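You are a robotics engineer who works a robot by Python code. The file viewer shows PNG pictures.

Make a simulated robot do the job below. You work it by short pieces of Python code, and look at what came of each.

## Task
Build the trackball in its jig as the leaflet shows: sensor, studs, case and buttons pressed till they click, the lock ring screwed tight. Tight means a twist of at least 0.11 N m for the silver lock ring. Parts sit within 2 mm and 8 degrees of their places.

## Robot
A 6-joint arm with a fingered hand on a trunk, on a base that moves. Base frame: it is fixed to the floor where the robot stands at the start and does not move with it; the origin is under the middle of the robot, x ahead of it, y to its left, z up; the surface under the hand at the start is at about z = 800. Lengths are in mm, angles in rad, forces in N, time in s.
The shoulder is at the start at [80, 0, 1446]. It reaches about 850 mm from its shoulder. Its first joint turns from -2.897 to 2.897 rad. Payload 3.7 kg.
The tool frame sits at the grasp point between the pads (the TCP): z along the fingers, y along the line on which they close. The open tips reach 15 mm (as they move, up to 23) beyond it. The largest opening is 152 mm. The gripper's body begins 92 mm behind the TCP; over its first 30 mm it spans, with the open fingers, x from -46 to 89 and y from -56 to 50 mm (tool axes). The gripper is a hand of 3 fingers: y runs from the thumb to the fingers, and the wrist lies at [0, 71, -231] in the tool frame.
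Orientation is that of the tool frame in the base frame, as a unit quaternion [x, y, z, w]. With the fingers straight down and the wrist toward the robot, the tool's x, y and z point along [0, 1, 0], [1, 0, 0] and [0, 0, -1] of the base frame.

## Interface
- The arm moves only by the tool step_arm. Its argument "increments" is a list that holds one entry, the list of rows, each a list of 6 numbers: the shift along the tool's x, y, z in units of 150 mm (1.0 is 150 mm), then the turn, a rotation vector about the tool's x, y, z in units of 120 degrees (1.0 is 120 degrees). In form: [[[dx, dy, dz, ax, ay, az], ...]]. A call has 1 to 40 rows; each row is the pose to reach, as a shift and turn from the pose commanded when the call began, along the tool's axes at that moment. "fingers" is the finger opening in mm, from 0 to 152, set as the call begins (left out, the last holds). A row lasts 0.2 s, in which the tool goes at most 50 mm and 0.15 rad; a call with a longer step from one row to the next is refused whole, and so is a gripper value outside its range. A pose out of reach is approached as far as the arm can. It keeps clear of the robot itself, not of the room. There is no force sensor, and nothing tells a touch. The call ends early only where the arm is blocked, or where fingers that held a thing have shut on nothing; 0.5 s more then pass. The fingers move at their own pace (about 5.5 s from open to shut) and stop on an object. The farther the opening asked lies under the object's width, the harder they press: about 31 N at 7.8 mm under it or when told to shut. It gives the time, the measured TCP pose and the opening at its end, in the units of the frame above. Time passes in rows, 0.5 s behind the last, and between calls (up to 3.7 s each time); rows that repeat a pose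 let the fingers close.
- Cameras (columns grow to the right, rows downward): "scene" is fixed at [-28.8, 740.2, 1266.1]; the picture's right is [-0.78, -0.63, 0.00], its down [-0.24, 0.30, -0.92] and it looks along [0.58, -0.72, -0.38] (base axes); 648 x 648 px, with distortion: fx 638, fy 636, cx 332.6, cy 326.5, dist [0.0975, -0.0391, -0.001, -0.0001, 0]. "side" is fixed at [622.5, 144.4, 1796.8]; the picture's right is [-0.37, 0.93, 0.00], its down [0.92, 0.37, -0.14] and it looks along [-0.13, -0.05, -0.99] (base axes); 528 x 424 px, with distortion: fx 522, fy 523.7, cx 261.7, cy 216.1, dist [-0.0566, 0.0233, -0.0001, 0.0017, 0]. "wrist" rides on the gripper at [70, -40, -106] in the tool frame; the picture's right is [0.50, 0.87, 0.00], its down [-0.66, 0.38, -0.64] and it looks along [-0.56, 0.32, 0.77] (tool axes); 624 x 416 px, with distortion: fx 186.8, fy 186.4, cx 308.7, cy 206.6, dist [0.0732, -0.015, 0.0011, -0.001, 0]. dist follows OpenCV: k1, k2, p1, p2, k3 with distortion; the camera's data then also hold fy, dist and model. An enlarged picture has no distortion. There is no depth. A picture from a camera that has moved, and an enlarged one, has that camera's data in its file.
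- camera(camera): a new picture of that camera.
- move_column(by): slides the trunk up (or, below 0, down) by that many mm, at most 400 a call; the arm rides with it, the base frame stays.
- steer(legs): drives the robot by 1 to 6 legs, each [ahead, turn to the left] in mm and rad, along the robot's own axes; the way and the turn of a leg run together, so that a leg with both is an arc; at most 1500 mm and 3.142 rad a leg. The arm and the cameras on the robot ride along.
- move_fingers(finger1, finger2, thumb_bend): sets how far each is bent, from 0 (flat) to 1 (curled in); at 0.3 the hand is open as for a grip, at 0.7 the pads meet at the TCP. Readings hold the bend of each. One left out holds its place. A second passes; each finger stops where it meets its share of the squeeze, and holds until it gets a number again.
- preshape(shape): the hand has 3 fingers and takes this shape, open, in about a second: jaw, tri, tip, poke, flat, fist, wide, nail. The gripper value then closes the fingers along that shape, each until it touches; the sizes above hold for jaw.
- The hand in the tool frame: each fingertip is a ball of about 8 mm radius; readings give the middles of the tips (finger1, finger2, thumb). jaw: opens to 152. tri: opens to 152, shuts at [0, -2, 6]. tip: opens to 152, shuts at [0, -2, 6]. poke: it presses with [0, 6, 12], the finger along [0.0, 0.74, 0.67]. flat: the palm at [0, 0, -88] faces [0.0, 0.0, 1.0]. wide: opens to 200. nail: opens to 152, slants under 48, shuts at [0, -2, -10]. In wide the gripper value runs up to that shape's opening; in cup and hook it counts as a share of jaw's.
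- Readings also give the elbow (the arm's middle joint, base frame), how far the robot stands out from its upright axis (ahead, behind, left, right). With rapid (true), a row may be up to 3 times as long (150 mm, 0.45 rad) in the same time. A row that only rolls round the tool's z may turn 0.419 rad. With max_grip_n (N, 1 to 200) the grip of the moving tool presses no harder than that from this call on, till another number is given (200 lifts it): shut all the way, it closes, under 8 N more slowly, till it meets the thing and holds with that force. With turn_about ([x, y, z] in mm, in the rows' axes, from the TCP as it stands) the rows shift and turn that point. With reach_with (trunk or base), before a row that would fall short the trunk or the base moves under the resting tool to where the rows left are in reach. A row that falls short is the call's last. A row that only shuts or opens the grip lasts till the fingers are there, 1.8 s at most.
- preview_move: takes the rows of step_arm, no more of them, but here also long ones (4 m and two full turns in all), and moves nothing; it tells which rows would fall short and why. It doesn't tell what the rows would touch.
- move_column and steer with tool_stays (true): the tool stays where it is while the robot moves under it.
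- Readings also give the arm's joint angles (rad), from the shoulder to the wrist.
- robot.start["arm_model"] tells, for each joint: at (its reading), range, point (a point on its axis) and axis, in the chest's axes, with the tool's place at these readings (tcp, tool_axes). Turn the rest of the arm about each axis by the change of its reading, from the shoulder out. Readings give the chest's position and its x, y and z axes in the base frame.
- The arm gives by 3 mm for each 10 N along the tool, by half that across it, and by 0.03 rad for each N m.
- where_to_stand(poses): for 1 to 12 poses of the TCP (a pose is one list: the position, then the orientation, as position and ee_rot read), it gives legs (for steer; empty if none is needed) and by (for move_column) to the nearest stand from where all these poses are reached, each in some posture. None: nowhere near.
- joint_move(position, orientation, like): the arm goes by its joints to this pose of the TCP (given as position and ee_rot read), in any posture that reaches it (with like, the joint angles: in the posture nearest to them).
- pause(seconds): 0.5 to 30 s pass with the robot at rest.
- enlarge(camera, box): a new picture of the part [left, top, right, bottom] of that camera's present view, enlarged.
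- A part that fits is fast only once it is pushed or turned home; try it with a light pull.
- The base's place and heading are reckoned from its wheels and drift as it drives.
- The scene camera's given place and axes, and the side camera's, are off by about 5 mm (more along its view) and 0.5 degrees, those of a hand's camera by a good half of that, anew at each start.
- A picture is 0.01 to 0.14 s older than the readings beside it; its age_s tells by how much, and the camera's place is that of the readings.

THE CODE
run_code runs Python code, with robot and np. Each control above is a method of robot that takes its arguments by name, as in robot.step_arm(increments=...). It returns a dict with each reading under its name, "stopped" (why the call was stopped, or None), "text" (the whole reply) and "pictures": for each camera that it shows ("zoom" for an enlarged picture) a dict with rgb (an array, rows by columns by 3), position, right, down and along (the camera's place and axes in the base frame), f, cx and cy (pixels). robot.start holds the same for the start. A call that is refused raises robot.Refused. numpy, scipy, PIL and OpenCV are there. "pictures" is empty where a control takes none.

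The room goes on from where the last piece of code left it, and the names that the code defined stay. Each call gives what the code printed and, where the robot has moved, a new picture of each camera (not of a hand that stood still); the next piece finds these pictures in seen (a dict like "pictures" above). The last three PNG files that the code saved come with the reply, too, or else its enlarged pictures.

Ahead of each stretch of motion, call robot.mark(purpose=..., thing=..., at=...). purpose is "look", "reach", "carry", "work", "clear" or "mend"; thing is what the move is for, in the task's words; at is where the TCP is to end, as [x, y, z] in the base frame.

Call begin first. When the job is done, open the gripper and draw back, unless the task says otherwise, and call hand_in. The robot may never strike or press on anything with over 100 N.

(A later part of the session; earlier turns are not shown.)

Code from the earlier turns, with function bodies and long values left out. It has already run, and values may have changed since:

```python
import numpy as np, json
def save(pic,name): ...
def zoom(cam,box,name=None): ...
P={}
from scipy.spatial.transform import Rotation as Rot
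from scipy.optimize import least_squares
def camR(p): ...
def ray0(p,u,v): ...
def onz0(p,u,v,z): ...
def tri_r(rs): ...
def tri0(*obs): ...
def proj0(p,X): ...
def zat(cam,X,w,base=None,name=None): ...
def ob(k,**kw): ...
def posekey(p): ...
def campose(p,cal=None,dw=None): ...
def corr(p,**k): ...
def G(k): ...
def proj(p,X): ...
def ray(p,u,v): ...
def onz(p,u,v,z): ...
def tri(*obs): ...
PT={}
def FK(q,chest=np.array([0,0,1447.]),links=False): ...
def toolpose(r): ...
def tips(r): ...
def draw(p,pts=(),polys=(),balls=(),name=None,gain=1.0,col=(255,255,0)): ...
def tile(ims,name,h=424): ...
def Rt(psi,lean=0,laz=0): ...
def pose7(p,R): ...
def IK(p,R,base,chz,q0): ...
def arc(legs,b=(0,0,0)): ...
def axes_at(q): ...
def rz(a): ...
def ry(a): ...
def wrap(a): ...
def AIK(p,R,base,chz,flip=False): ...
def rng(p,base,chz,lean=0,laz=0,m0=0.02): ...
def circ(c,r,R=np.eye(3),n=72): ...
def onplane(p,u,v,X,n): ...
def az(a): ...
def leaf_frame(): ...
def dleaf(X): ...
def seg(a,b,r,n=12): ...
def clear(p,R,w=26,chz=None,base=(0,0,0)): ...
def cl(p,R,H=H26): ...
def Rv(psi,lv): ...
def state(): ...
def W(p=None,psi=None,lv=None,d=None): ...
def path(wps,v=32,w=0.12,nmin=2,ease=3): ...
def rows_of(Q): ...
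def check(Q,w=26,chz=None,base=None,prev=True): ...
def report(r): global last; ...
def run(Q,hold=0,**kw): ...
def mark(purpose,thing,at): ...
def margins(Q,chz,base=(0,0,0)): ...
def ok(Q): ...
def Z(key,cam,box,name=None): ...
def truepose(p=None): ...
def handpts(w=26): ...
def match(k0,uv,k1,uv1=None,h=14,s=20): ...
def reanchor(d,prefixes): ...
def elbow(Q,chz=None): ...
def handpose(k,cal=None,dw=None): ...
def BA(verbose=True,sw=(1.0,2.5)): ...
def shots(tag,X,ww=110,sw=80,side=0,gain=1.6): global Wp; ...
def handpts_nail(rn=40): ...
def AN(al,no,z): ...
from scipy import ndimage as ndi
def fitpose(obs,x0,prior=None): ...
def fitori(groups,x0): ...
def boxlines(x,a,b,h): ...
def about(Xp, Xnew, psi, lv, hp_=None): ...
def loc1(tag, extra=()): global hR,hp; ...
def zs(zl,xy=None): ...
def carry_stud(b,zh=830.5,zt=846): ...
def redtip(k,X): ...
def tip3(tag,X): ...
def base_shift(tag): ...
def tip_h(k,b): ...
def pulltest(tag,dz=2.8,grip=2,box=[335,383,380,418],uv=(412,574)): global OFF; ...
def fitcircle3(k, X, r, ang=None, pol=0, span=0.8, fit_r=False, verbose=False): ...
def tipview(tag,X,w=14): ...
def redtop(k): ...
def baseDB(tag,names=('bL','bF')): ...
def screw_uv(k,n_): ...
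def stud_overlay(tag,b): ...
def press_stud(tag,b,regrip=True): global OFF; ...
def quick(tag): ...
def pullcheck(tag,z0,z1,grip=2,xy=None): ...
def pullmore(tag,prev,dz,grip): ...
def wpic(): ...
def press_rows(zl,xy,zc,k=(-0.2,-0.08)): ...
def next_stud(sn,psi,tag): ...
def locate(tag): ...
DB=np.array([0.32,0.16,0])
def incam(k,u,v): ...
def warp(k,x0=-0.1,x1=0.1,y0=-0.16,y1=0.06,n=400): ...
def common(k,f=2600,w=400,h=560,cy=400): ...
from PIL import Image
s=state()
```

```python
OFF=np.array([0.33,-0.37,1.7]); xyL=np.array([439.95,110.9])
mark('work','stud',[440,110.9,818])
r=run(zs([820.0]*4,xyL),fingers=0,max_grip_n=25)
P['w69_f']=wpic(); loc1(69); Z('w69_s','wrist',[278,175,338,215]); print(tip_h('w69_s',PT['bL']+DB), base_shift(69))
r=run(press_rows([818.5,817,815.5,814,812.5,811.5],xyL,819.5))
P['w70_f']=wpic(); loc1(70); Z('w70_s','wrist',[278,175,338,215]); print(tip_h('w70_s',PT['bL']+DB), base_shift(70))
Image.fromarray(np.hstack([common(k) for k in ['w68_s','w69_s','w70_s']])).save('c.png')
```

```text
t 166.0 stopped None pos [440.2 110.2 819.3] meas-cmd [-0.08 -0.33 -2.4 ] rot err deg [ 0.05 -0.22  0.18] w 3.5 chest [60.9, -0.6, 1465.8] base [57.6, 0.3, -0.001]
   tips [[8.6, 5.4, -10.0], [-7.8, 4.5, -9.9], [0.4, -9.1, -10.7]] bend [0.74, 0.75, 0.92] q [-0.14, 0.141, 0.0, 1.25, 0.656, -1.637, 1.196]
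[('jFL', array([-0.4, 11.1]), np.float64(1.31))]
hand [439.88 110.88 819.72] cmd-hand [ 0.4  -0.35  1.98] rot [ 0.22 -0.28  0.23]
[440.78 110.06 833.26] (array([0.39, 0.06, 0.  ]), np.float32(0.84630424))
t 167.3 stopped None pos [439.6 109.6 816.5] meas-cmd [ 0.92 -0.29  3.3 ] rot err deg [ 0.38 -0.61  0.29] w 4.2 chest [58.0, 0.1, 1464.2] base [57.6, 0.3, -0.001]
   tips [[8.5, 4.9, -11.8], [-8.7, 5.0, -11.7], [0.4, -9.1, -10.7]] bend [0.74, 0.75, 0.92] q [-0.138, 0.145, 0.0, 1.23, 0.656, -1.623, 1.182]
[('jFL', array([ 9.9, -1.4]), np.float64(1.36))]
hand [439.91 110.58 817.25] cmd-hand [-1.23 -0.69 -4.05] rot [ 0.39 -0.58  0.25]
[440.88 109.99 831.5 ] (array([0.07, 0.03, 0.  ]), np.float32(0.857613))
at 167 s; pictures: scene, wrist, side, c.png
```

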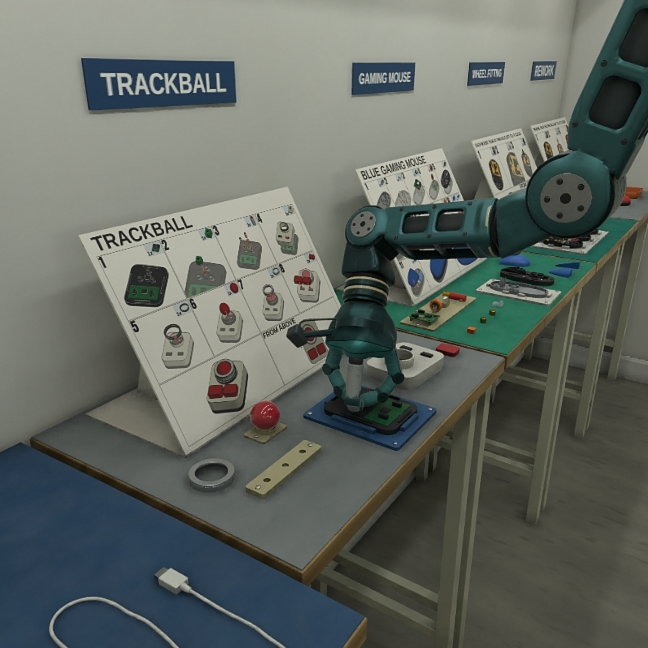

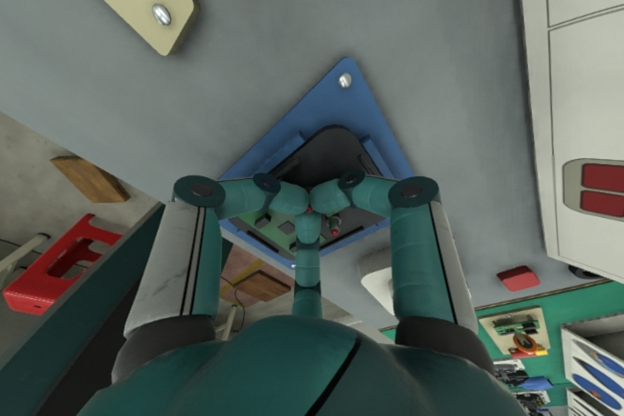

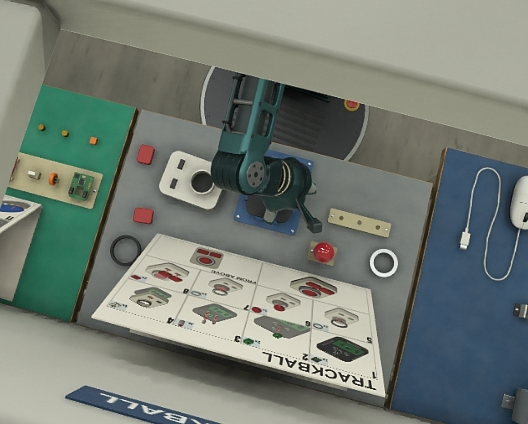

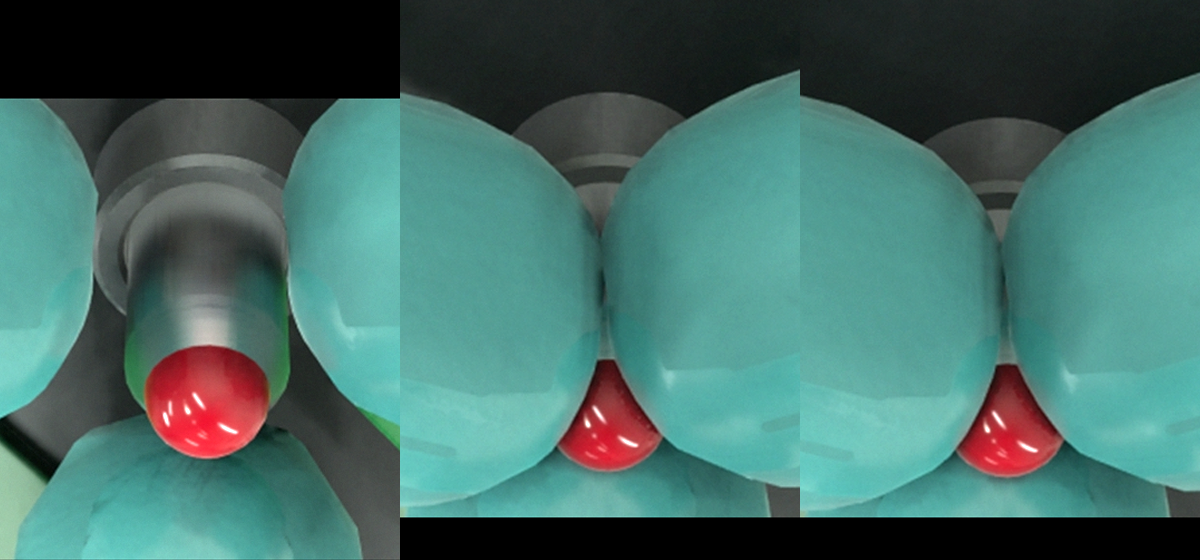

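```python
r=run(press_rows([810.3,809.3],xyL+[0.1,0.3],819.5))
P['w71_f']=wpic(); loc1(71); Z('w71_s','wrist',[278,175,338,215]); print(tip_h('w71_s',PT['bL']+DB), base_shift(71))
Image.fromarray(np.hstack([common(k) for k in ['w68_s','w69_s','w70_s','w71_s']])).save('c.png')
print([k for k in P if k.endswith('_s') and k[0]=='w'])
```

```text
t 167.8 stopped None pos [439.7 109.7 816.2] meas-cmd [ 1.36 -0.31  5.2 ] rot err deg [ 0.41 -0.73  0.07] w 4.6 chest [57.5, 0.1, 1465.0] base [57.6, 0.3, -0.001]
   tips [[8.5, 4.9, -11.8], [-8.7, 5.0, -11.7], [0.4, -9.1, -10.7]] bend [0.74, 0.75, 0.92] q [-0.14, 0.147, 0.0, 1.227, 0.656, -1.62, 1.182]
[('jFL', array([10.2, -2.3]), np.float64(1.36))]
hand [440.03 110.69 817.  ] cmd-hand [-1.69 -0.68 -6.  ] rot [ 0.41 -0.69  0.23]
[440.87 110.   831.35] (array([0.15, 0.06, 0.  ]), np.float32(0.85241795))
['w3_s', 'w4_s', 'w5_s', 'w6_s', 'w7_s', 'w8_s', 'w9_s', 'w10_s', 'w11_s', 'w12_s', 'w13_s', 'w14_s', 'w15_s', 'w16_s', 'w17_s', 'w18_s', 'w19_s', 'w20_s', 'w21_s', 'w22_s', 'w23_s', 'w24_s', 'w25_s', 'w26_s', 'w27_s', 'w29_s', 'w31_s', 'w32_s', 'w33_s', 'w34_s', 'w36a_s', 'w36b_s', 'w37_s', 'w38_s', 'w39_s', 'w40a_s', 'w40b_s', 'w41_s', 'w42_s', 'w43_s', 'w44_s', 'w45a_s', 'w45b_s', 'w46b_s', 'w47b_s', 'w48b_s', 'w49_s', 'w50_s', 'w51_s', 'w52b_s', 'w53b_s', 'w54_s', 'w55_s', 'w56_s', 'w57_s', 'w58a_s', 'w58b_s', 'w59b_s', 'w60b_s', 'w61b_s', 'w62_s', 'w63_s', 'w64_s', 'w65_s', 'w66_s', 'w67_s', 'w68_s', 'w69_s', 'w70_s', 'w71_s']
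at 168 s; pictures: scene, wrist, side, c.png
```

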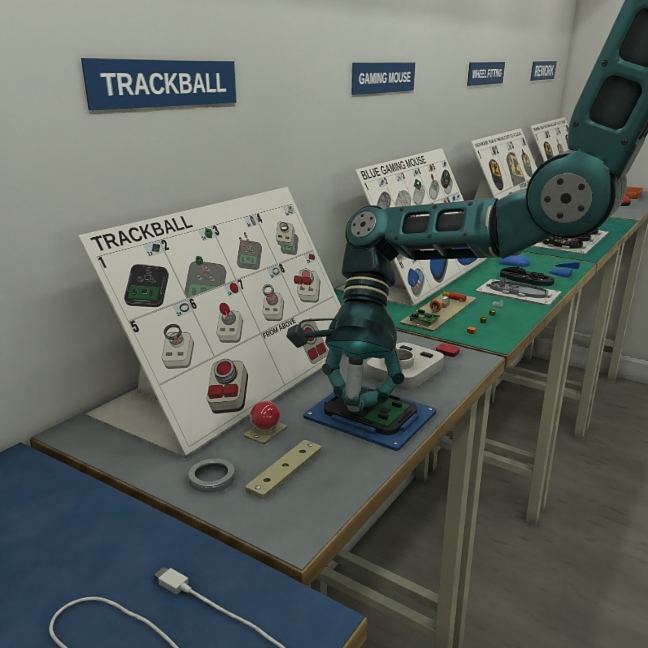

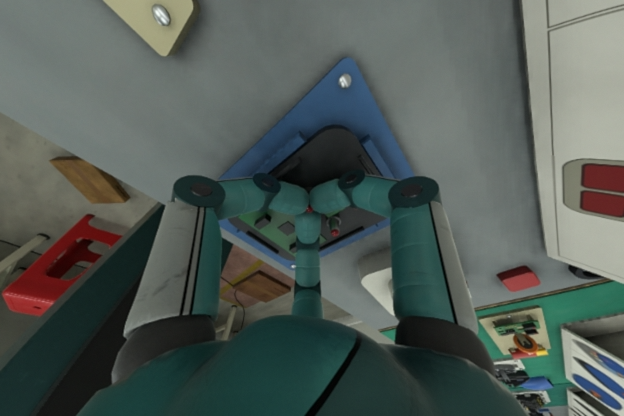

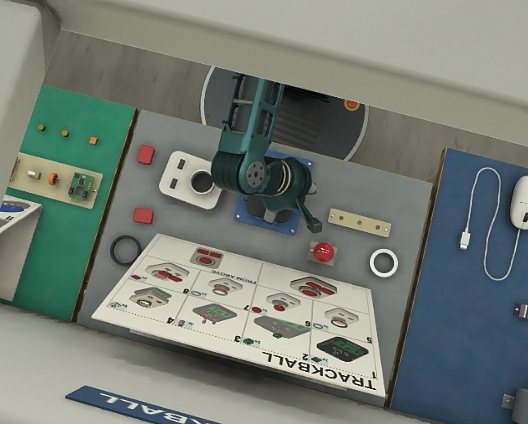

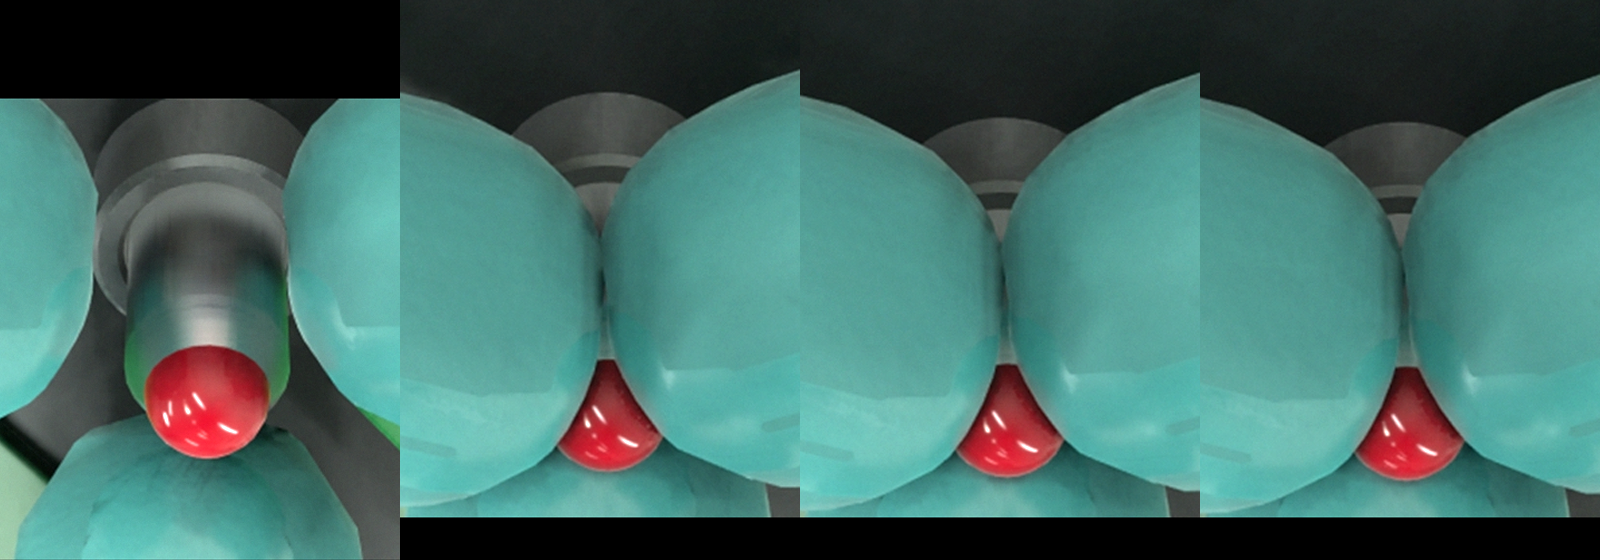

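```python
ks=['w56_s','w57_s','w58a_s','w58b_s','w59b_s','w60b_s','w71_s']
for k in ks: print(k, handpose(k[:-1]+'f')[0], tip_h(k,PT['bL']+DB))
Image.fromarray(np.hstack([common(k,w=280) for k in ks])).save('c.png')
ks=['w38_s','w39_s','w40a_s','w40b_s','w50_s','w51_s','w52b_s','w53b_s']
for k in ks: 
    try: print(k, handpose(k[:-1]+'f')[0])
    except Exception as e: print(k,e)
Image.fromarray(np.hstack([common(k,w=250) for k in ks])).save('b.png')
```

```text
w56_s [439.58 110.56 819.26] [440.41 110.29 834.1 ]
w57_s [440.18 109.83 817.98] [440.86 110.   831.44]
w58a_s [440.1  110.18 817.98] [440.66 110.13 831.32]
w58b_s [439.9  110.14 819.43] [440.72 110.09 831.51]
w59b_s [439.66 110.07 820.76] [440.78 110.05 831.31]
w60b_s [439.83 110.   817.42] [441.06 109.88 831.96]
w71_s [440.03 110.69 817.  ] [440.87 110.   831.35]
w38_s [468.71  97.82 827.33]
w39_s [468.87  98.62 819.58]
w40a_s [469.16  98.37 817.83]
w40b_s [467.98  97.89 819.47]
w50_s [468.23  98.05 818.07]
w51_s [468.17  97.9  821.28]
w52b_s [468.83  98.16 818.4 ]
w53b_s [468.42  98.15 819.95]
at 168 s; pictures: c.png, b.png
```

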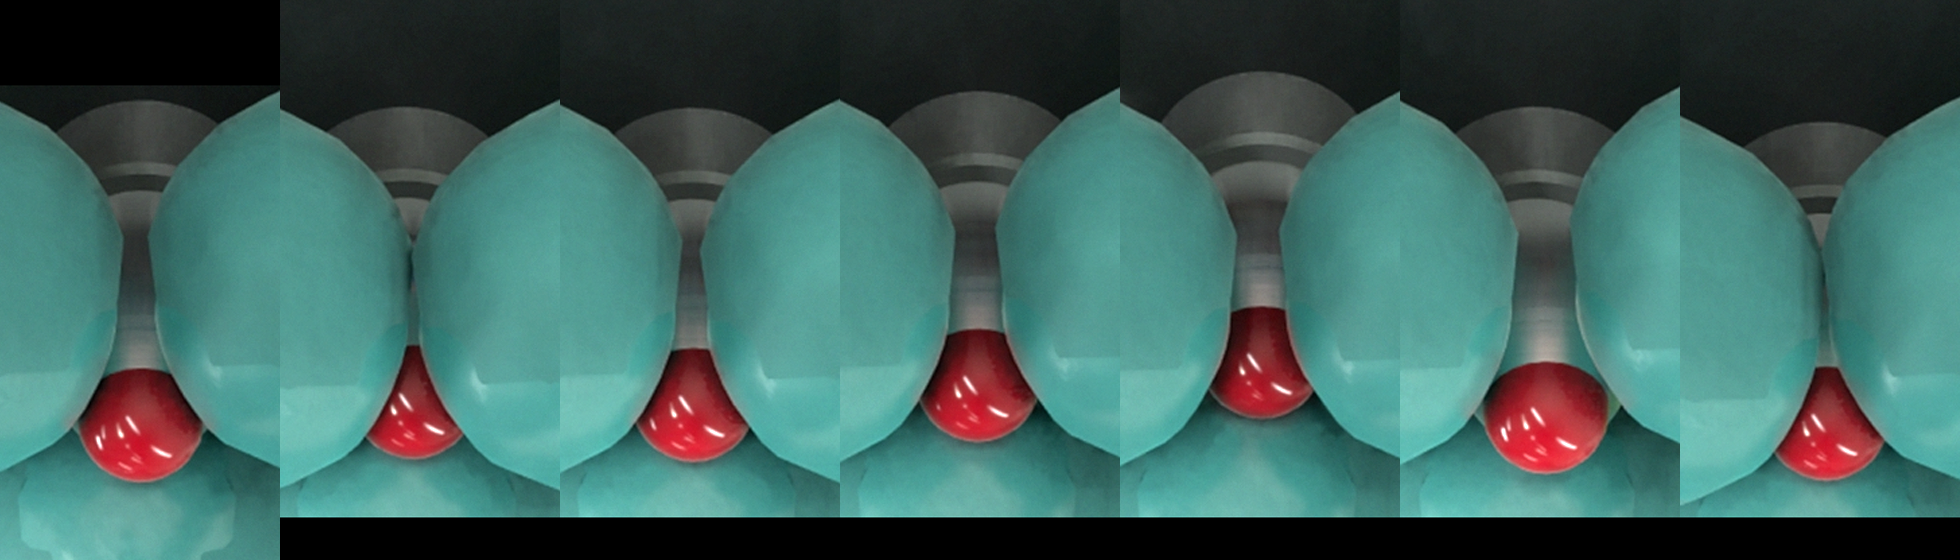

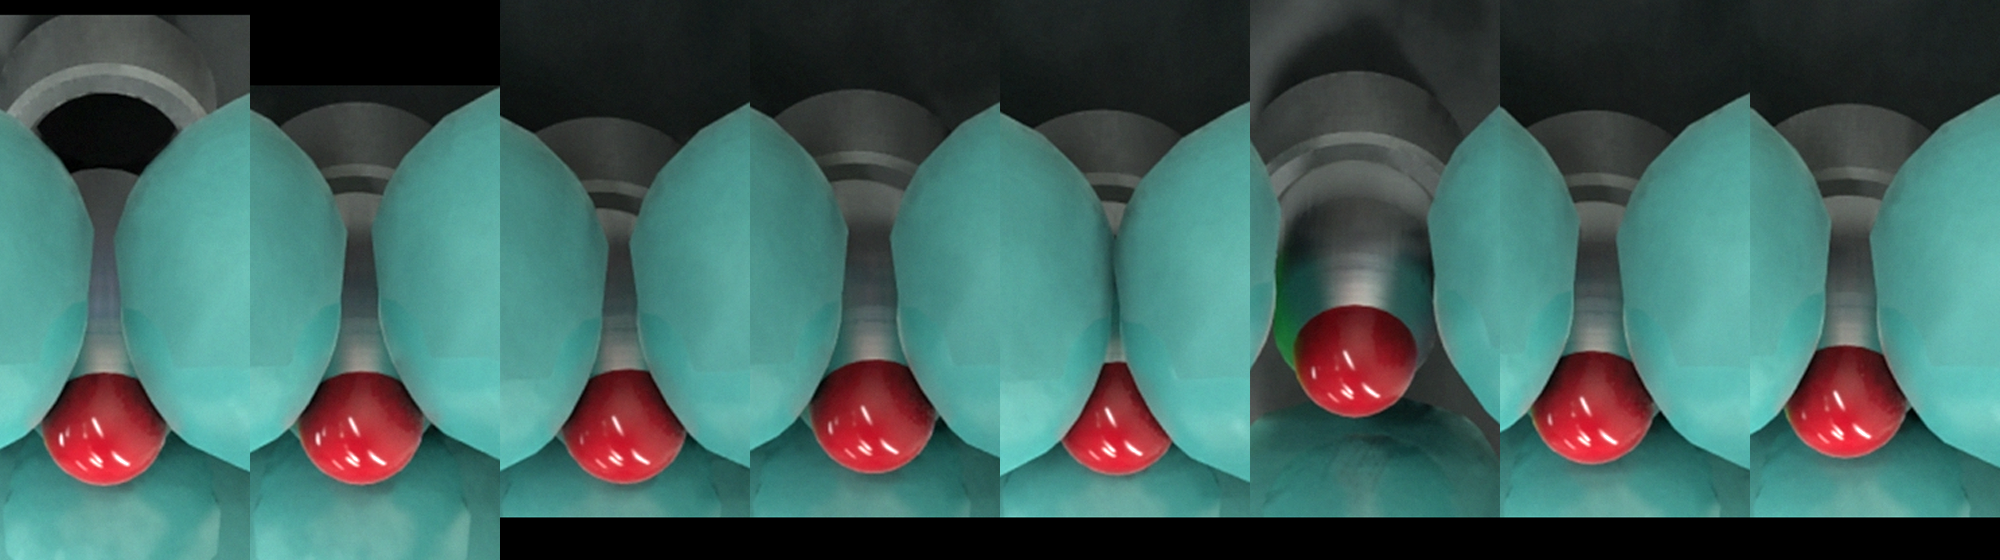

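```python
mark('work','stud',[440,110.9,819.5])
pullcheck(72,817.0,819.6,grip=2,xy=[439.85,110.75])
for k in ['w72a_s','w72b_s']: print(tip_h(k,PT['bL']+DB))
Image.fromarray(np.hstack([common(k) for k in ['w71_s','w72a_s','w72b_s']])).save('c.png')
```

```text
t 168.9 stopped None pos [439.8 109.7 816.7] meas-cmd [-0.38 -0.68 -2.  ] rot err deg [ 0.19 -0.31  0.18] w 6.1 chest [60.8, 0.1, 1464.6] base [57.6, 0.3, -0.001]
   tips [[8.5, 4.9, -11.8], [-9.2, 4.7, -10.9], [-0.1, -10.5, -11.3]] bend [0.74, 0.74, 0.92] q [-0.138, 0.143, 0.0, 1.236, 0.656, -1.628, 1.187]
[('jFL', array([12.7,  5.1]), np.float64(1.33))]
hand [440.08 110.63 817.65] cmd-hand [ 0.1  -0.25  1.05] rot [ 0.2  -0.28  0.25]
t 170.0 stopped None pos [439.1 109.  819.4] meas-cmd [-1.08 -1.38 -1.9 ] rot err deg [ 0.08 -0.33  0.18] w 5.1 chest [60.9, 0.2, 1464.7] base [57.6, 0.3, -0.001]
   tips [[10.6, 6.6, -9.6], [-8.6, 4.6, -10.4], [-0.1, -10.5, -11.3]] bend [0.73, 0.74, 0.91] q [-0.14, 0.141, 0.0, 1.248, 0.656, -1.635, 1.194]
[('jFL', array([6.2, 1.6]), np.float64(1.36))]
hand [439.92 110.68 819.66] cmd-hand [ 0.26 -0.3   1.64] rot [ 0.19 -0.3   0.24]
base moved px [array([ 1.7 , -0.31]), array([ 1.43, -0.34])]
[440.76 110.07 831.27]
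[440.74 110.08 831.58]
at 170 s; pictures: scene, wrist, side, a.png, b.png, c.png
```

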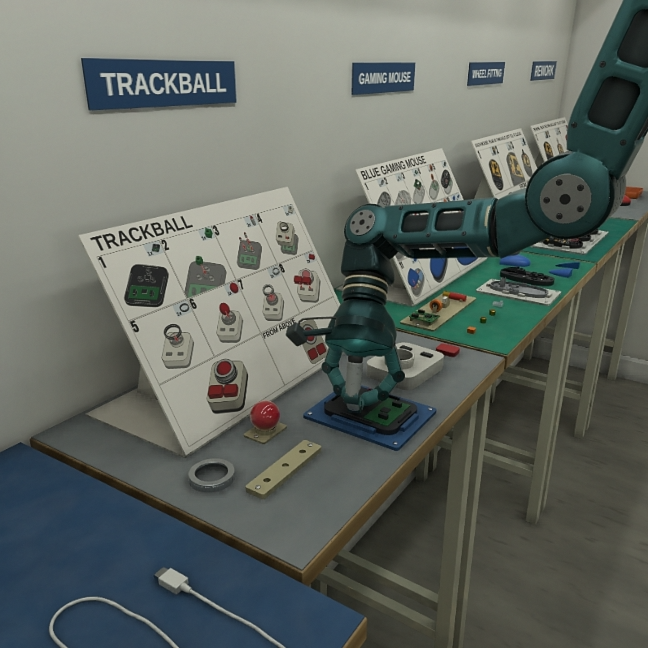

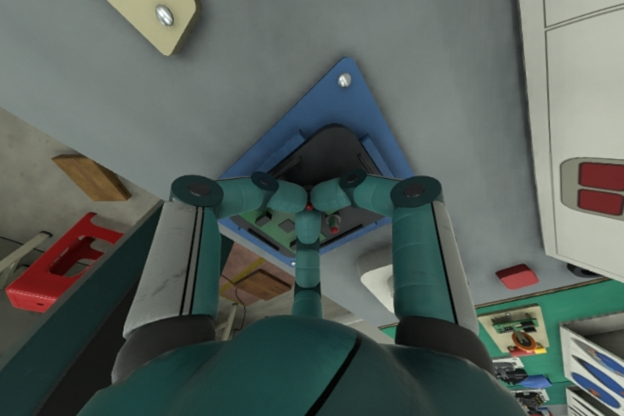

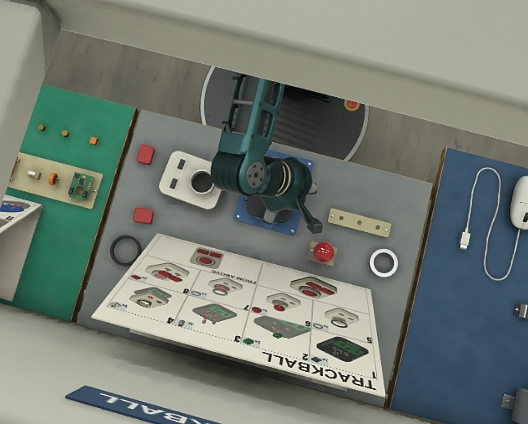

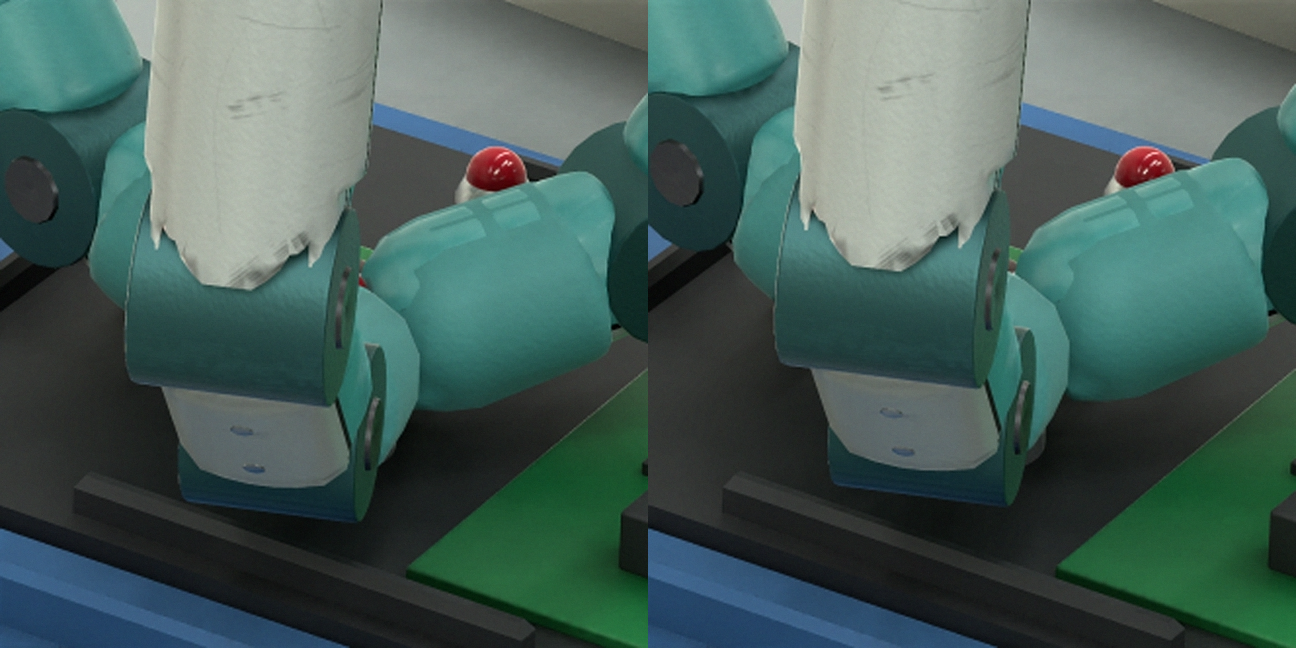

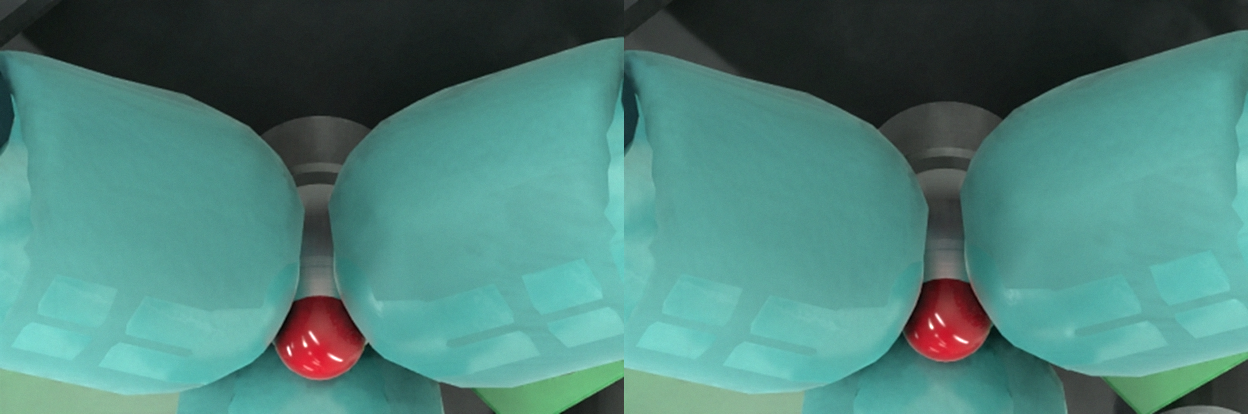

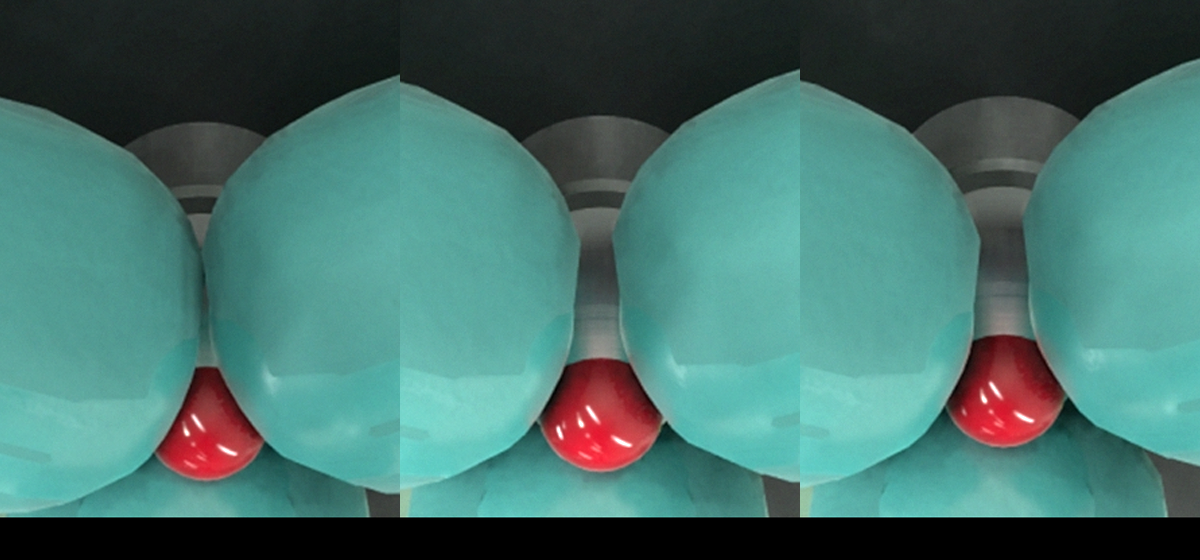

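```python
print({k:np.round(v,2) for k,v in PT.items()})
draw('si1_case',name='a.png'); draw('sc1_case',name='b.png'); draw('w0_case',name='c.png')
```

```text
{'bF': array([467.98,  98.19, 820.18]), 'bL': array([440.2 , 110.06, 820.17]), 'bR': array([443.78,  80.  , 820.17]), 'ball': array([510.52, 223.85, 827.25]), 'btN': array([ 457.47, -165.63,  809.84]), 'gs': array([ 560.15, -230.73,  806.18]), 'jFL': array([491.76, 155.36, 807.45]), 'jFR': array([504.68,  48.21, 807.43]), 'jNL': array([356.92, 139.13, 807.44]), 'jNR': array([369.97,  32.05, 807.43]), 'lbl': array([540.97, 332.94, 807.24]), 'lens': array([620.96, 379.68, 810.76]), 'plF': array([493.  , -87.33, 827.22]), 'plN': array([453.21, -88.54, 826.47]), 'r1': array([436.24, 216.92, 809.39]), 'r2': array([423.62, 321.83, 809.41]), 'ring': array([484.93, 338.5 , 811.14]), 's1': array([434.08, 233.73, 820.72]), 's2': array([429.83, 269.45, 820.71]), 's3': array([425.51, 304.98, 820.73]), 'ltl': array([ 690.  ,  350.33, 1066.04]), 'bs': array([508.04, 243.83, 805.45]), 'cA': array([629.63, 376.86, 810.59]), 'cB': array([616.33, 371.51, 810.58]), 'cC': array([611.88, 382.4 , 810.54]), 'cD': array([625.41, 387.75, 810.56]), 'cDb': array([625.41, 387.64, 801.62]), 'h0f1': array([575.31, 136.87, 918.09]), 'h0f2': array([575.1 ,  -9.59, 917.89]), 'h0th': array([448.61,  63.34, 917.7 ]), 'h1f1': array([509.95, 371.28, 908.  ]), 'h1f2': array([474.85, 377.19, 907.32]), 'h1th': array([497.08, 405.76, 907.35]), 'h3f1': array([636.26, 371.13, 832.37]), 'h3f2': array([600.42, 377.09, 829.9 ]), 'h3th': array([623.71, 404.83, 825.31]), 'h4f1': array([633.87, 368.35, 815.72]), 'h4th': array([621.18, 397.59, 810.03]), 'dA': array([629.52, 390.74, 810.55]), 'dB': array([616.26, 384.88, 810.6 ]), 'dC': array([611.58, 395.51, 810.58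]), 'dD': array([624.92, 401.44, 810.56]), 'dDb': array([624.89, 401.44, 801.68]), 'lens2': array([620.64, 393.24, 810.8 ]), 'pL': array([418.69, 126.25, 815.86]), 'pR': array([426.88,  59.28, 815.85])}
at 170 s; pictures: a.png, b.png, c.png
```

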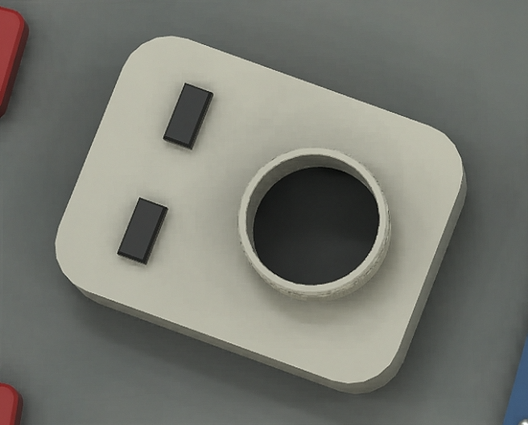

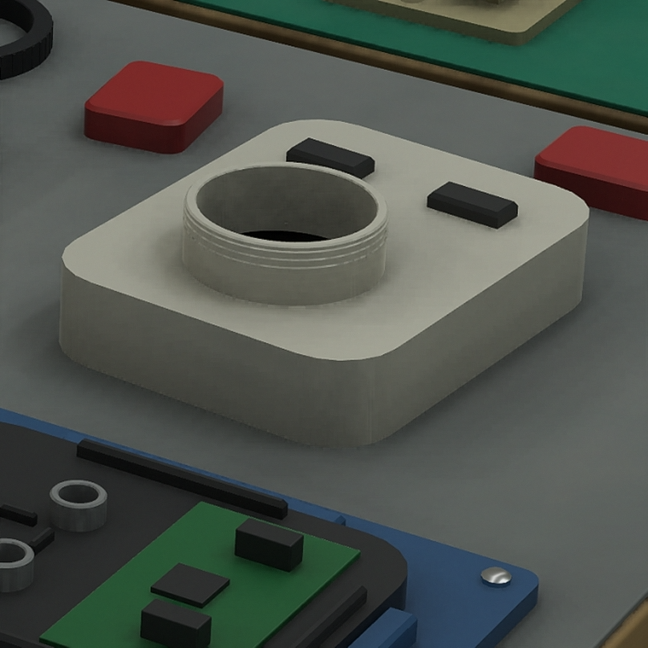

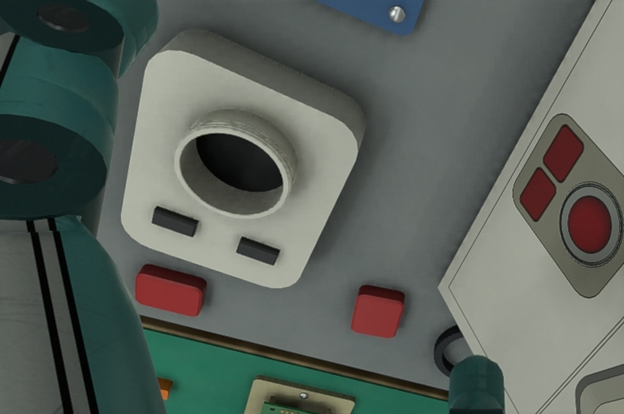

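```python
def rrect(a,b,rc,n=14,m=6):
    pts=[];nr=[]
    for i,(sx,sy) in enumerate(((1,1),(-1,1),(-1,-1),(1,-1))):
        c=np.array([sx*(a-rc),sy*(b-rc)]); t=np.radians(90*i+np.linspace(0,90,m))
        for tt in t: d=np.array([np.cos(tt),np.sin(tt)]); pts.append(c+rc*d); nr.append(d)
        sx2,sy2=((-1,1),(-1,-1),(1,-1),(1,1))[i]; c2=np.array([sx2*(a-rc),sy2*(b-rc)])
        for s_ in np.linspace(0,1,n+2)[1:-1]: pts.append(c+(c2-c)*s_+rc*d); nr.append(d)
    return np.array(pts),np.array(nr)
def ring2(r,n=60):
    t=np.linspace(0,2*np.pi,n,endpoint=False); d=np.c_[np.cos(t),np.sin(t)]; return r*d,d
def curve(pn,z,off=(0,0)): return np.c_[pn[0]+off,np.full(len(pn[0]),z)],np.c_[pn[1],np.zeros(len(pn[0]))]
def poseR(x): return Rot.from_rotvec(np.radians([x[4],x[5],0])).as_matrix()@rz(np.radians(x[3]))
_GC={}
def gimg(k):
    p=G(k); key=id(p['rgb'])
    if key not in _GC: _GC[key]=(p['rgb'],np.stack([ndi.gaussian_filter(np.sqrt(p['rgb'][...,c].astype(float)+4)*16,0.9) for c in range(3)]))
    return _GC[key][1]
def edgefit(model,par,free,views,spans=(10,5,3,2.5),thr=2.0,verbose=True,prior={}):
    # model(par)-> {name:(pts,normals)} in the part's frame; views: {pic:[(name,vis,maskfn)]}; vis 0 all, 1 facing camera, -1 facing away
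    par=dict(par)
    def world(par):
        x=[par[q] for q in ('x','y','z','yaw','rx','ry')]; R=poseR(x); return {n_:(p_@R.T+x[:3],m_@R.T) for n_,(p_,m_) in model(par).items()},R
    p0=dict(par)
    for sp in spans:
        Wd,R=world(par); M=[]
        for k,L in views.items():
            g=gimg(k); o,_=campose(G(k))
            for it in L:
                n_,vis=it[:2]; X,N=Wd[n_]; T=np.cross(R[:,2],N); uv=proj(G(k),X); tt=proj(G(k),X+0.1*T)-uv; tt/=np.linalg.norm(tt,axis=1)[:,None]; nn=np.c_[tt[:,1],-tt[:,0]]
                h=(o-X); h=h-np.outer(h@R[:,2],R[:,2]); h/=np.linalg.norm(h,axis=1)[:,None]; okk=(vis*(h*N).sum(1)>0.25) if vis else np.ones(len(X),bool)
                okk&=(uv.min(1)>sp+2)&(uv[:,0]<g.shape[2]-sp-3)&(uv[:,1]<g.shape[1]-sp-3)
                if len(it)>2: okk&=it[2](uv)
                t=np.linspace(-sp,sp,int(8*sp)+1); S=uv[:,None]+t[None,:,None]*nn[:,None]
                I=np.stack([ndi.map_coordinates(g[c],[S[...,1],S[...,0]],order=1) for c in range(3)])
                okk&=~(((I[1]-I[0])>18)&((I[2]-I[0])>14)&((I[1]-I[2])>-10)).any(1)   # teal fingers
                d=np.linalg.norm(np.gradient(I,t,axis=2),axis=0); d=ndi.gaussian_filter1d(d,2,axis=1); i=d.argmax(1); mx=d.max(1)
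                w=np.clip(d-0.7*mx[:,None],0,None)*(np.abs(np.arange(len(t))[None]-i[:,None])<8); ts=(w@t)/(w.sum(1)+1e-9)
                okk&=(mx>thr)&(i>0)&(i<len(t)-1); sc=np.linalg.norm(X-o,axis=1)/G(k)['f']
                M.append((k,n_,np.where(okk)[0],(uv+ts[:,None]*nn)[okk],nn[okk],sc[okk]))
        def f(v,split=False):
            q=dict(par); q.update(zip(free,v)); Wd,_=world(q)
            rs=[((proj(G(k),Wd[n_][0][ix])-e)*nn).sum(1)*sc if len(ix) else np.zeros(0) for k,n_,ix,e,nn,sc in M]
            if split: return rs
            return np.r_[np.concatenate(rs),[(q[a]-p0[a])*w for a,w in prior.items()]]
        s=least_squares(f,[par[q] for q in free],loss='cauchy',f_scale=0.03*sp+0.03); par.update(zip(free,s.x))
    if verbose:
        print({q:round(float(par[q]),2) for q in free}); print([(m[0],m[1],len(r_),round(float(np.median(np.abs(r_))),2)) for m,r_ in zip(M,f(s.x,True)) if len(r_)])
    return par
def polys_of(model,par,names=None):
    x=[par[q] for q in ('x','y','z','yaw','rx','ry')]; R=poseR(x); return [np.vstack([p_,p_[:1]])@R.T+x[:3] for n_,(p_,m_) in model(par).items() if names is None or n_ in names]
def m_case(q):
    rr=rrect(q['a'],q['b'],q['rc']); o=(-q['oc'],0)
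    return dict(top=curve(rr,q['h'],o),bot=curve(rr,0,o),co=curve(ring2(q['ro']),q['hc']-0.4),ci=curve(ring2(q['ri']),q['hc']),cb=curve(ring2(q['ro']),q['h']))
CASE=dict(x=472,y=-35,z=801.75,yaw=91.5,rx=0,ry=0,a=57.5,b=45,rc=14,oc=17,h=22,hc=38,ro=23.5,ri=21)
print(tri(('si1_case',313,221),('sc1_case',285,203),('w0_case',231,172)))
V={k:[('top',0),('bot',1),('co',-1),('ci',1),('cb',1)] for k in ('si1_case','sc1_case','w0_case')}
for k,nm in zip(V,'abc'): draw(k,polys=polys_of(m_case,CASE),name=nm+'.png',gain=1.3)
```

```text
(array([471.4 , -35.73, 838.07]), array([0.68, 0.36, 0.91]))
at 170 s; pictures: a.png, b.png, c.png
```

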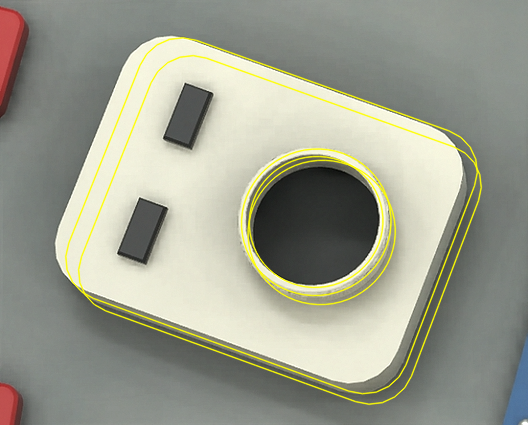

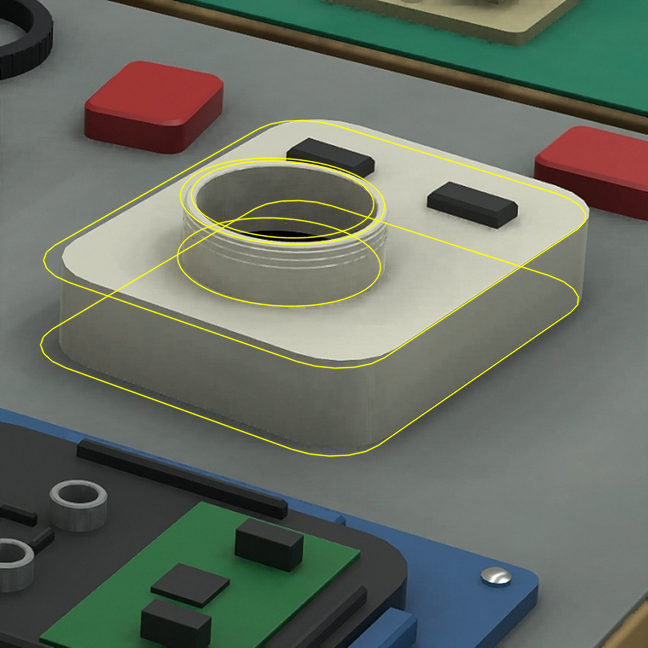

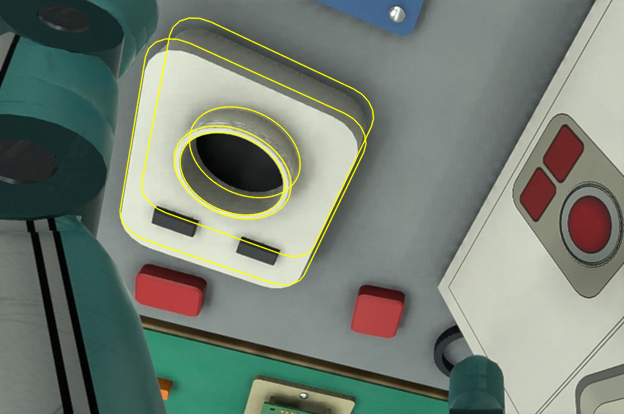

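```python
CASE.update(x=471.6,y=-36.3,oc=20,hc=37.5)
V={k:[('top',0),('ci',0)] for k in ('si1_case','sc1_case','w0_case')}
c1=edgefit(m_case,CASE,['x','y','yaw','a','b','rc','oc','h','hc','ri'],V,spans=(8,5,3))
V={k:[('top',0),('bot',1),('ci',0),('cb',1)] for k in ('si1_case','sc1_case','w0_case')}
CASE=edgefit(m_case,c1,['x','y','z','yaw','a','b','rc','oc','h','hc','ri','ro'],V,spans=(4,3,2.5))
for k,nm in zip(V,'abc'): draw(k,polys=polys_of(m_case,CASE),name=nm+'.png',gain=1.3)
```

```text
{'x': 471.55, 'y': -36.61, 'yaw': 91.49, 'a': 58.0, 'b': 44.03, 'rc': 16.14, 'oc': 19.98, 'h': 21.63, 'hc': 36.49, 'ri': 20.94}
[('si1_case', 'top', 80, 0.02), ('si1_case', 'ci', 60, 0.03), ('sc1_case', 'top', 80, 0.12), ('sc1_case', 'ci', 55, 0.14), ('w0_case', 'top', 80, 0.06), ('w0_case', 'ci', 60, 0.1)]
{'x': 471.55, 'y': -36.6, 'z': 801.63, 'yaw': 91.48, 'a': 57.99, 'b': 44.03, 'rc': 16.15, 'oc': 20.0, 'h': 21.7, 'hc': 36.61, 'ri': 20.94, 'ro': 23.47}
[('si1_case', 'top', 80, 0.02), ('si1_case', 'bot', 37, 0.03), ('si1_case', 'ci', 60, 0.03), ('si1_case', 'cb', 19, 0.09), ('sc1_case', 'top', 80, 0.14), ('sc1_case', 'bot', 36, 0.09), ('sc1_case', 'ci', 60, 0.17), ('sc1_case', 'cb', 22, 0.07), ('w0_case', 'top', 80, 0.08), ('w0_case', 'bot', 21, 0.05), ('w0_case', 'ci', 60, 0.09), ('w0_case', 'cb', 22, 0.06)]
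at 170 s; pictures: a.png, b.png, c.png
```

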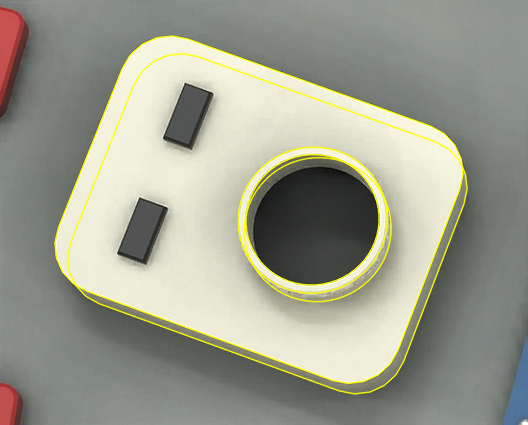

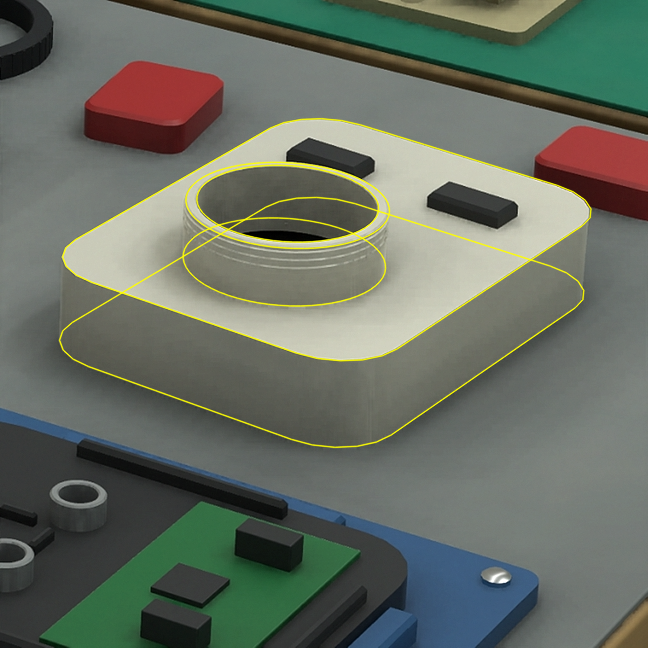

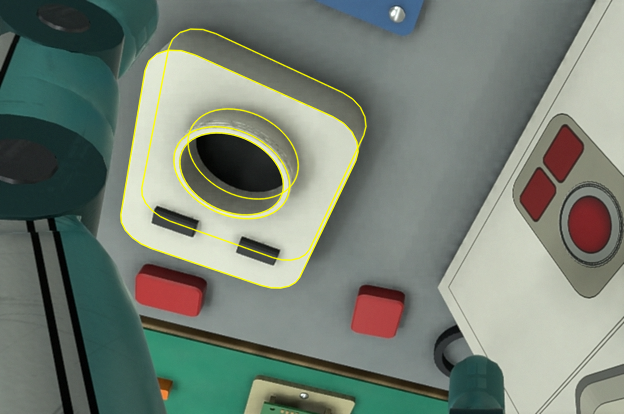

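```python
mark('clear','stud',[440,110.7,845])
r=run(zs([819.3,819.3,822,830,843]),fingers=14)
mark('reach','case',[471.5,-36.6,862])
OFF=np.array([0.3,-0.3,1.8])
Q=path([W([450,70,868],-61),W(np.array([471.55,-36.6,862])+OFF,-58.5)],v=22); print(len(Q),margins(Q,1465,(57.6,0.3,0)).round(2)); print(ok(Q))
```

```text
t 172.1 stopped None pos [439.4 110.4 841.6] meas-cmd [-0.78  0.02 -3.1 ] rot err deg [ 0.22 -0.42  0.18] w 13.1 chest [60.6, 0.1, 1464.7] base [57.6, 0.3, -0.001]
   tips [[13.8, 8.1, -9.1], [-12.6, 7.7, -9.8], [-0.3, -15.2, -10.2]] bend [0.72, 0.72, 0.58] q [-0.138, 0.12, 0.0, 1.363, 0.663, -1.712, 1.251]
10 [0.26 0.21 0.15 0.11 0.08 0.05 0.03 0.02 0.01 0.01]
True
at 172 s; pictures: scene, wrist, side
```

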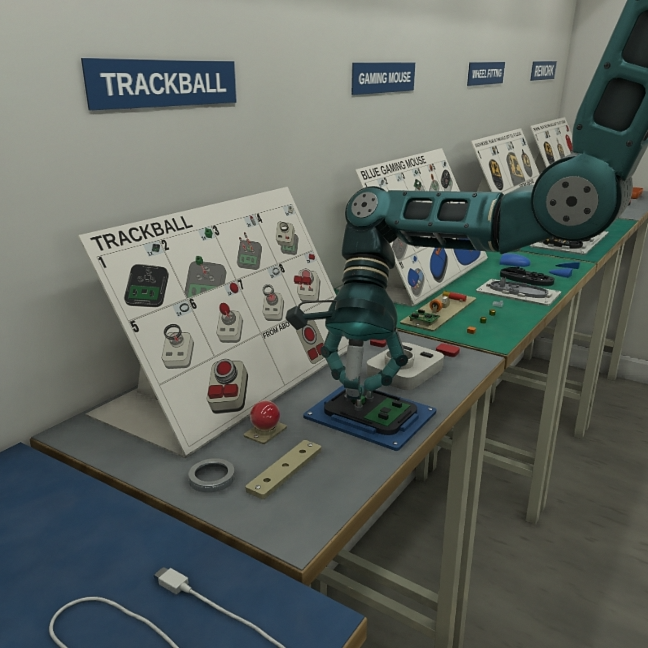

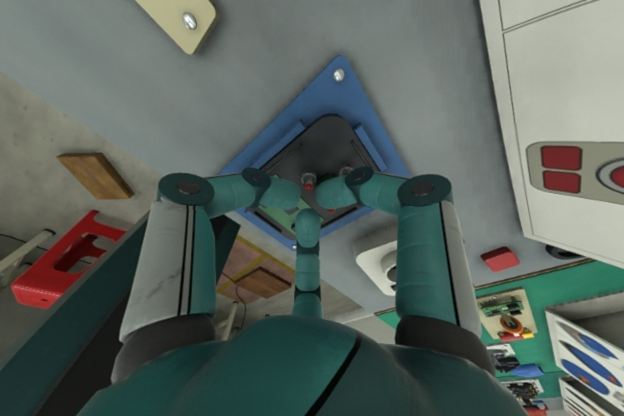

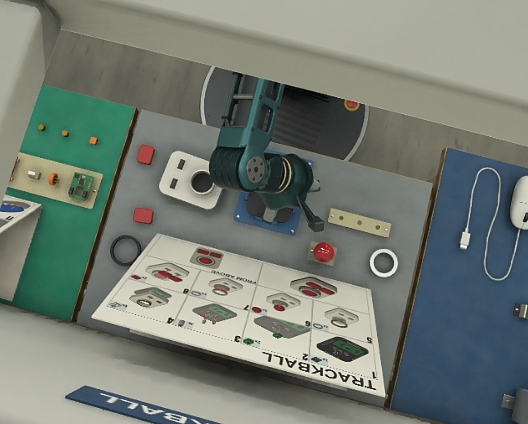

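```python
B0=(57.6,0.3,0)
for ps in (-58,-62,-66,-70,-74):
    print(ps,[round(AIK([471.5,-36.6,z],Rv(ps,[0,0]),B0,1465)[1],2) for z in (830,862)],[round(AIK([451,96,z],Rv(ps-84.7,[0,0]),B0,1465)[1],2) for z in (835,880)])
Z('sc73_s','scene',[335,375,380,420]); db,sc=base_shift(73); print(db,sc)
draw('sc73_s',balls=[(PT[b]+db+[0,0,10.65],2.75) for b in ('bL','bR','bF')],name='a.png',gain=2);
```

```text
-58 [np.float64(0.14), np.float64(0.01)] [np.float64(0.46), np.float64(0.38)]
-62 [np.float64(0.16), np.float64(0.04)] [np.float64(0.35), np.float64(0.29)]
-66 [np.float64(0.18), np.float64(0.06)] [np.float64(0.24), np.float64(0.19)]
-70 [np.float64(0.21), np.float64(0.09)] [np.float64(0.12), np.float64(0.08)]
-74 [np.float64(0.23), np.float64(0.12)] [np.float64(-0.01), np.float64(-0.02)]
[ 0.29 -0.11  0.  ] 0.9592673
at 172 s; pictures: a.png
```

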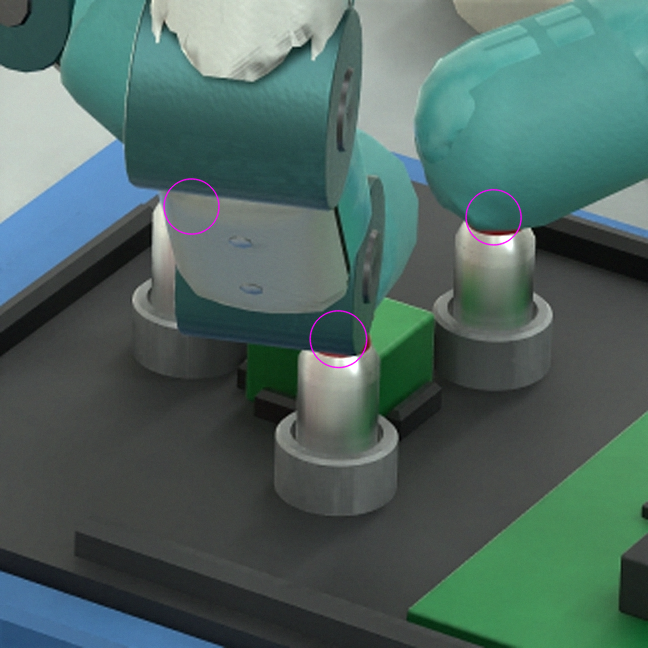

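```python
Q=path([W([450,70,864],-64.5),W(np.array([471.55,-36.6,860])+OFF,-66)],v=20)
r=run(Q,fingers=64)
USE=['jFL','jFR','jNL','jNR']; EXTRA={}
P['w74_f']=wpic(); loc1(74)
Z('sc74_s','scene',[335,375,380,420]); db,sc=base_shift(74); print(db,sc)
draw('sc74_s',balls=[(PT[b]+db+[0,0,10.65],2.75) for b in ('bL','bR','bF')],name='a.png',gain=2)
P['w74_c']=zat('wrist',[471.5,-45,825],200,P['w74_f']); draw('w74_c',polys=polys_of(m_case,CASE),name='b.png')
P['sc74_base']=zat('scene',[432,94,812],130); draw('sc74_base',name='c.png',gain=2.2);
```

```text
t 174.4 stopped None pos [472.7 -37.  859. ] meas-cmd [ 0.85 -0.1  -2.8 ] rot err deg [ 0.05 -0.22  0.13] w 63.3 chest [60.8, 0.1, 1464.7] base [57.6, 0.3, -0.001]
   tips [[35.7, 20.1, 0.4], [-35.3, 19.9, 1.3], [0.1, -39.9, 1.0]] bend [0.54, 0.54, 0.47] q [0.278, 0.241, 0.0, 1.269, 0.56, -1.944, 0.963]
[('jFR', array([8. , 9.6]), np.float64(1.32)), ('jNR', array([6.3, 2.5]), np.float64(1.34))]
hand [472.08 -36.51 859.77] cmd-hand [-0.23 -0.39  2.03] rot [ 0.35  0.03 -0.02]
[ 0.27 -0.11  0.  ] 0.9781024
at 174 s; pictures: scene, wrist, side, a.png, b.png, c.png
```

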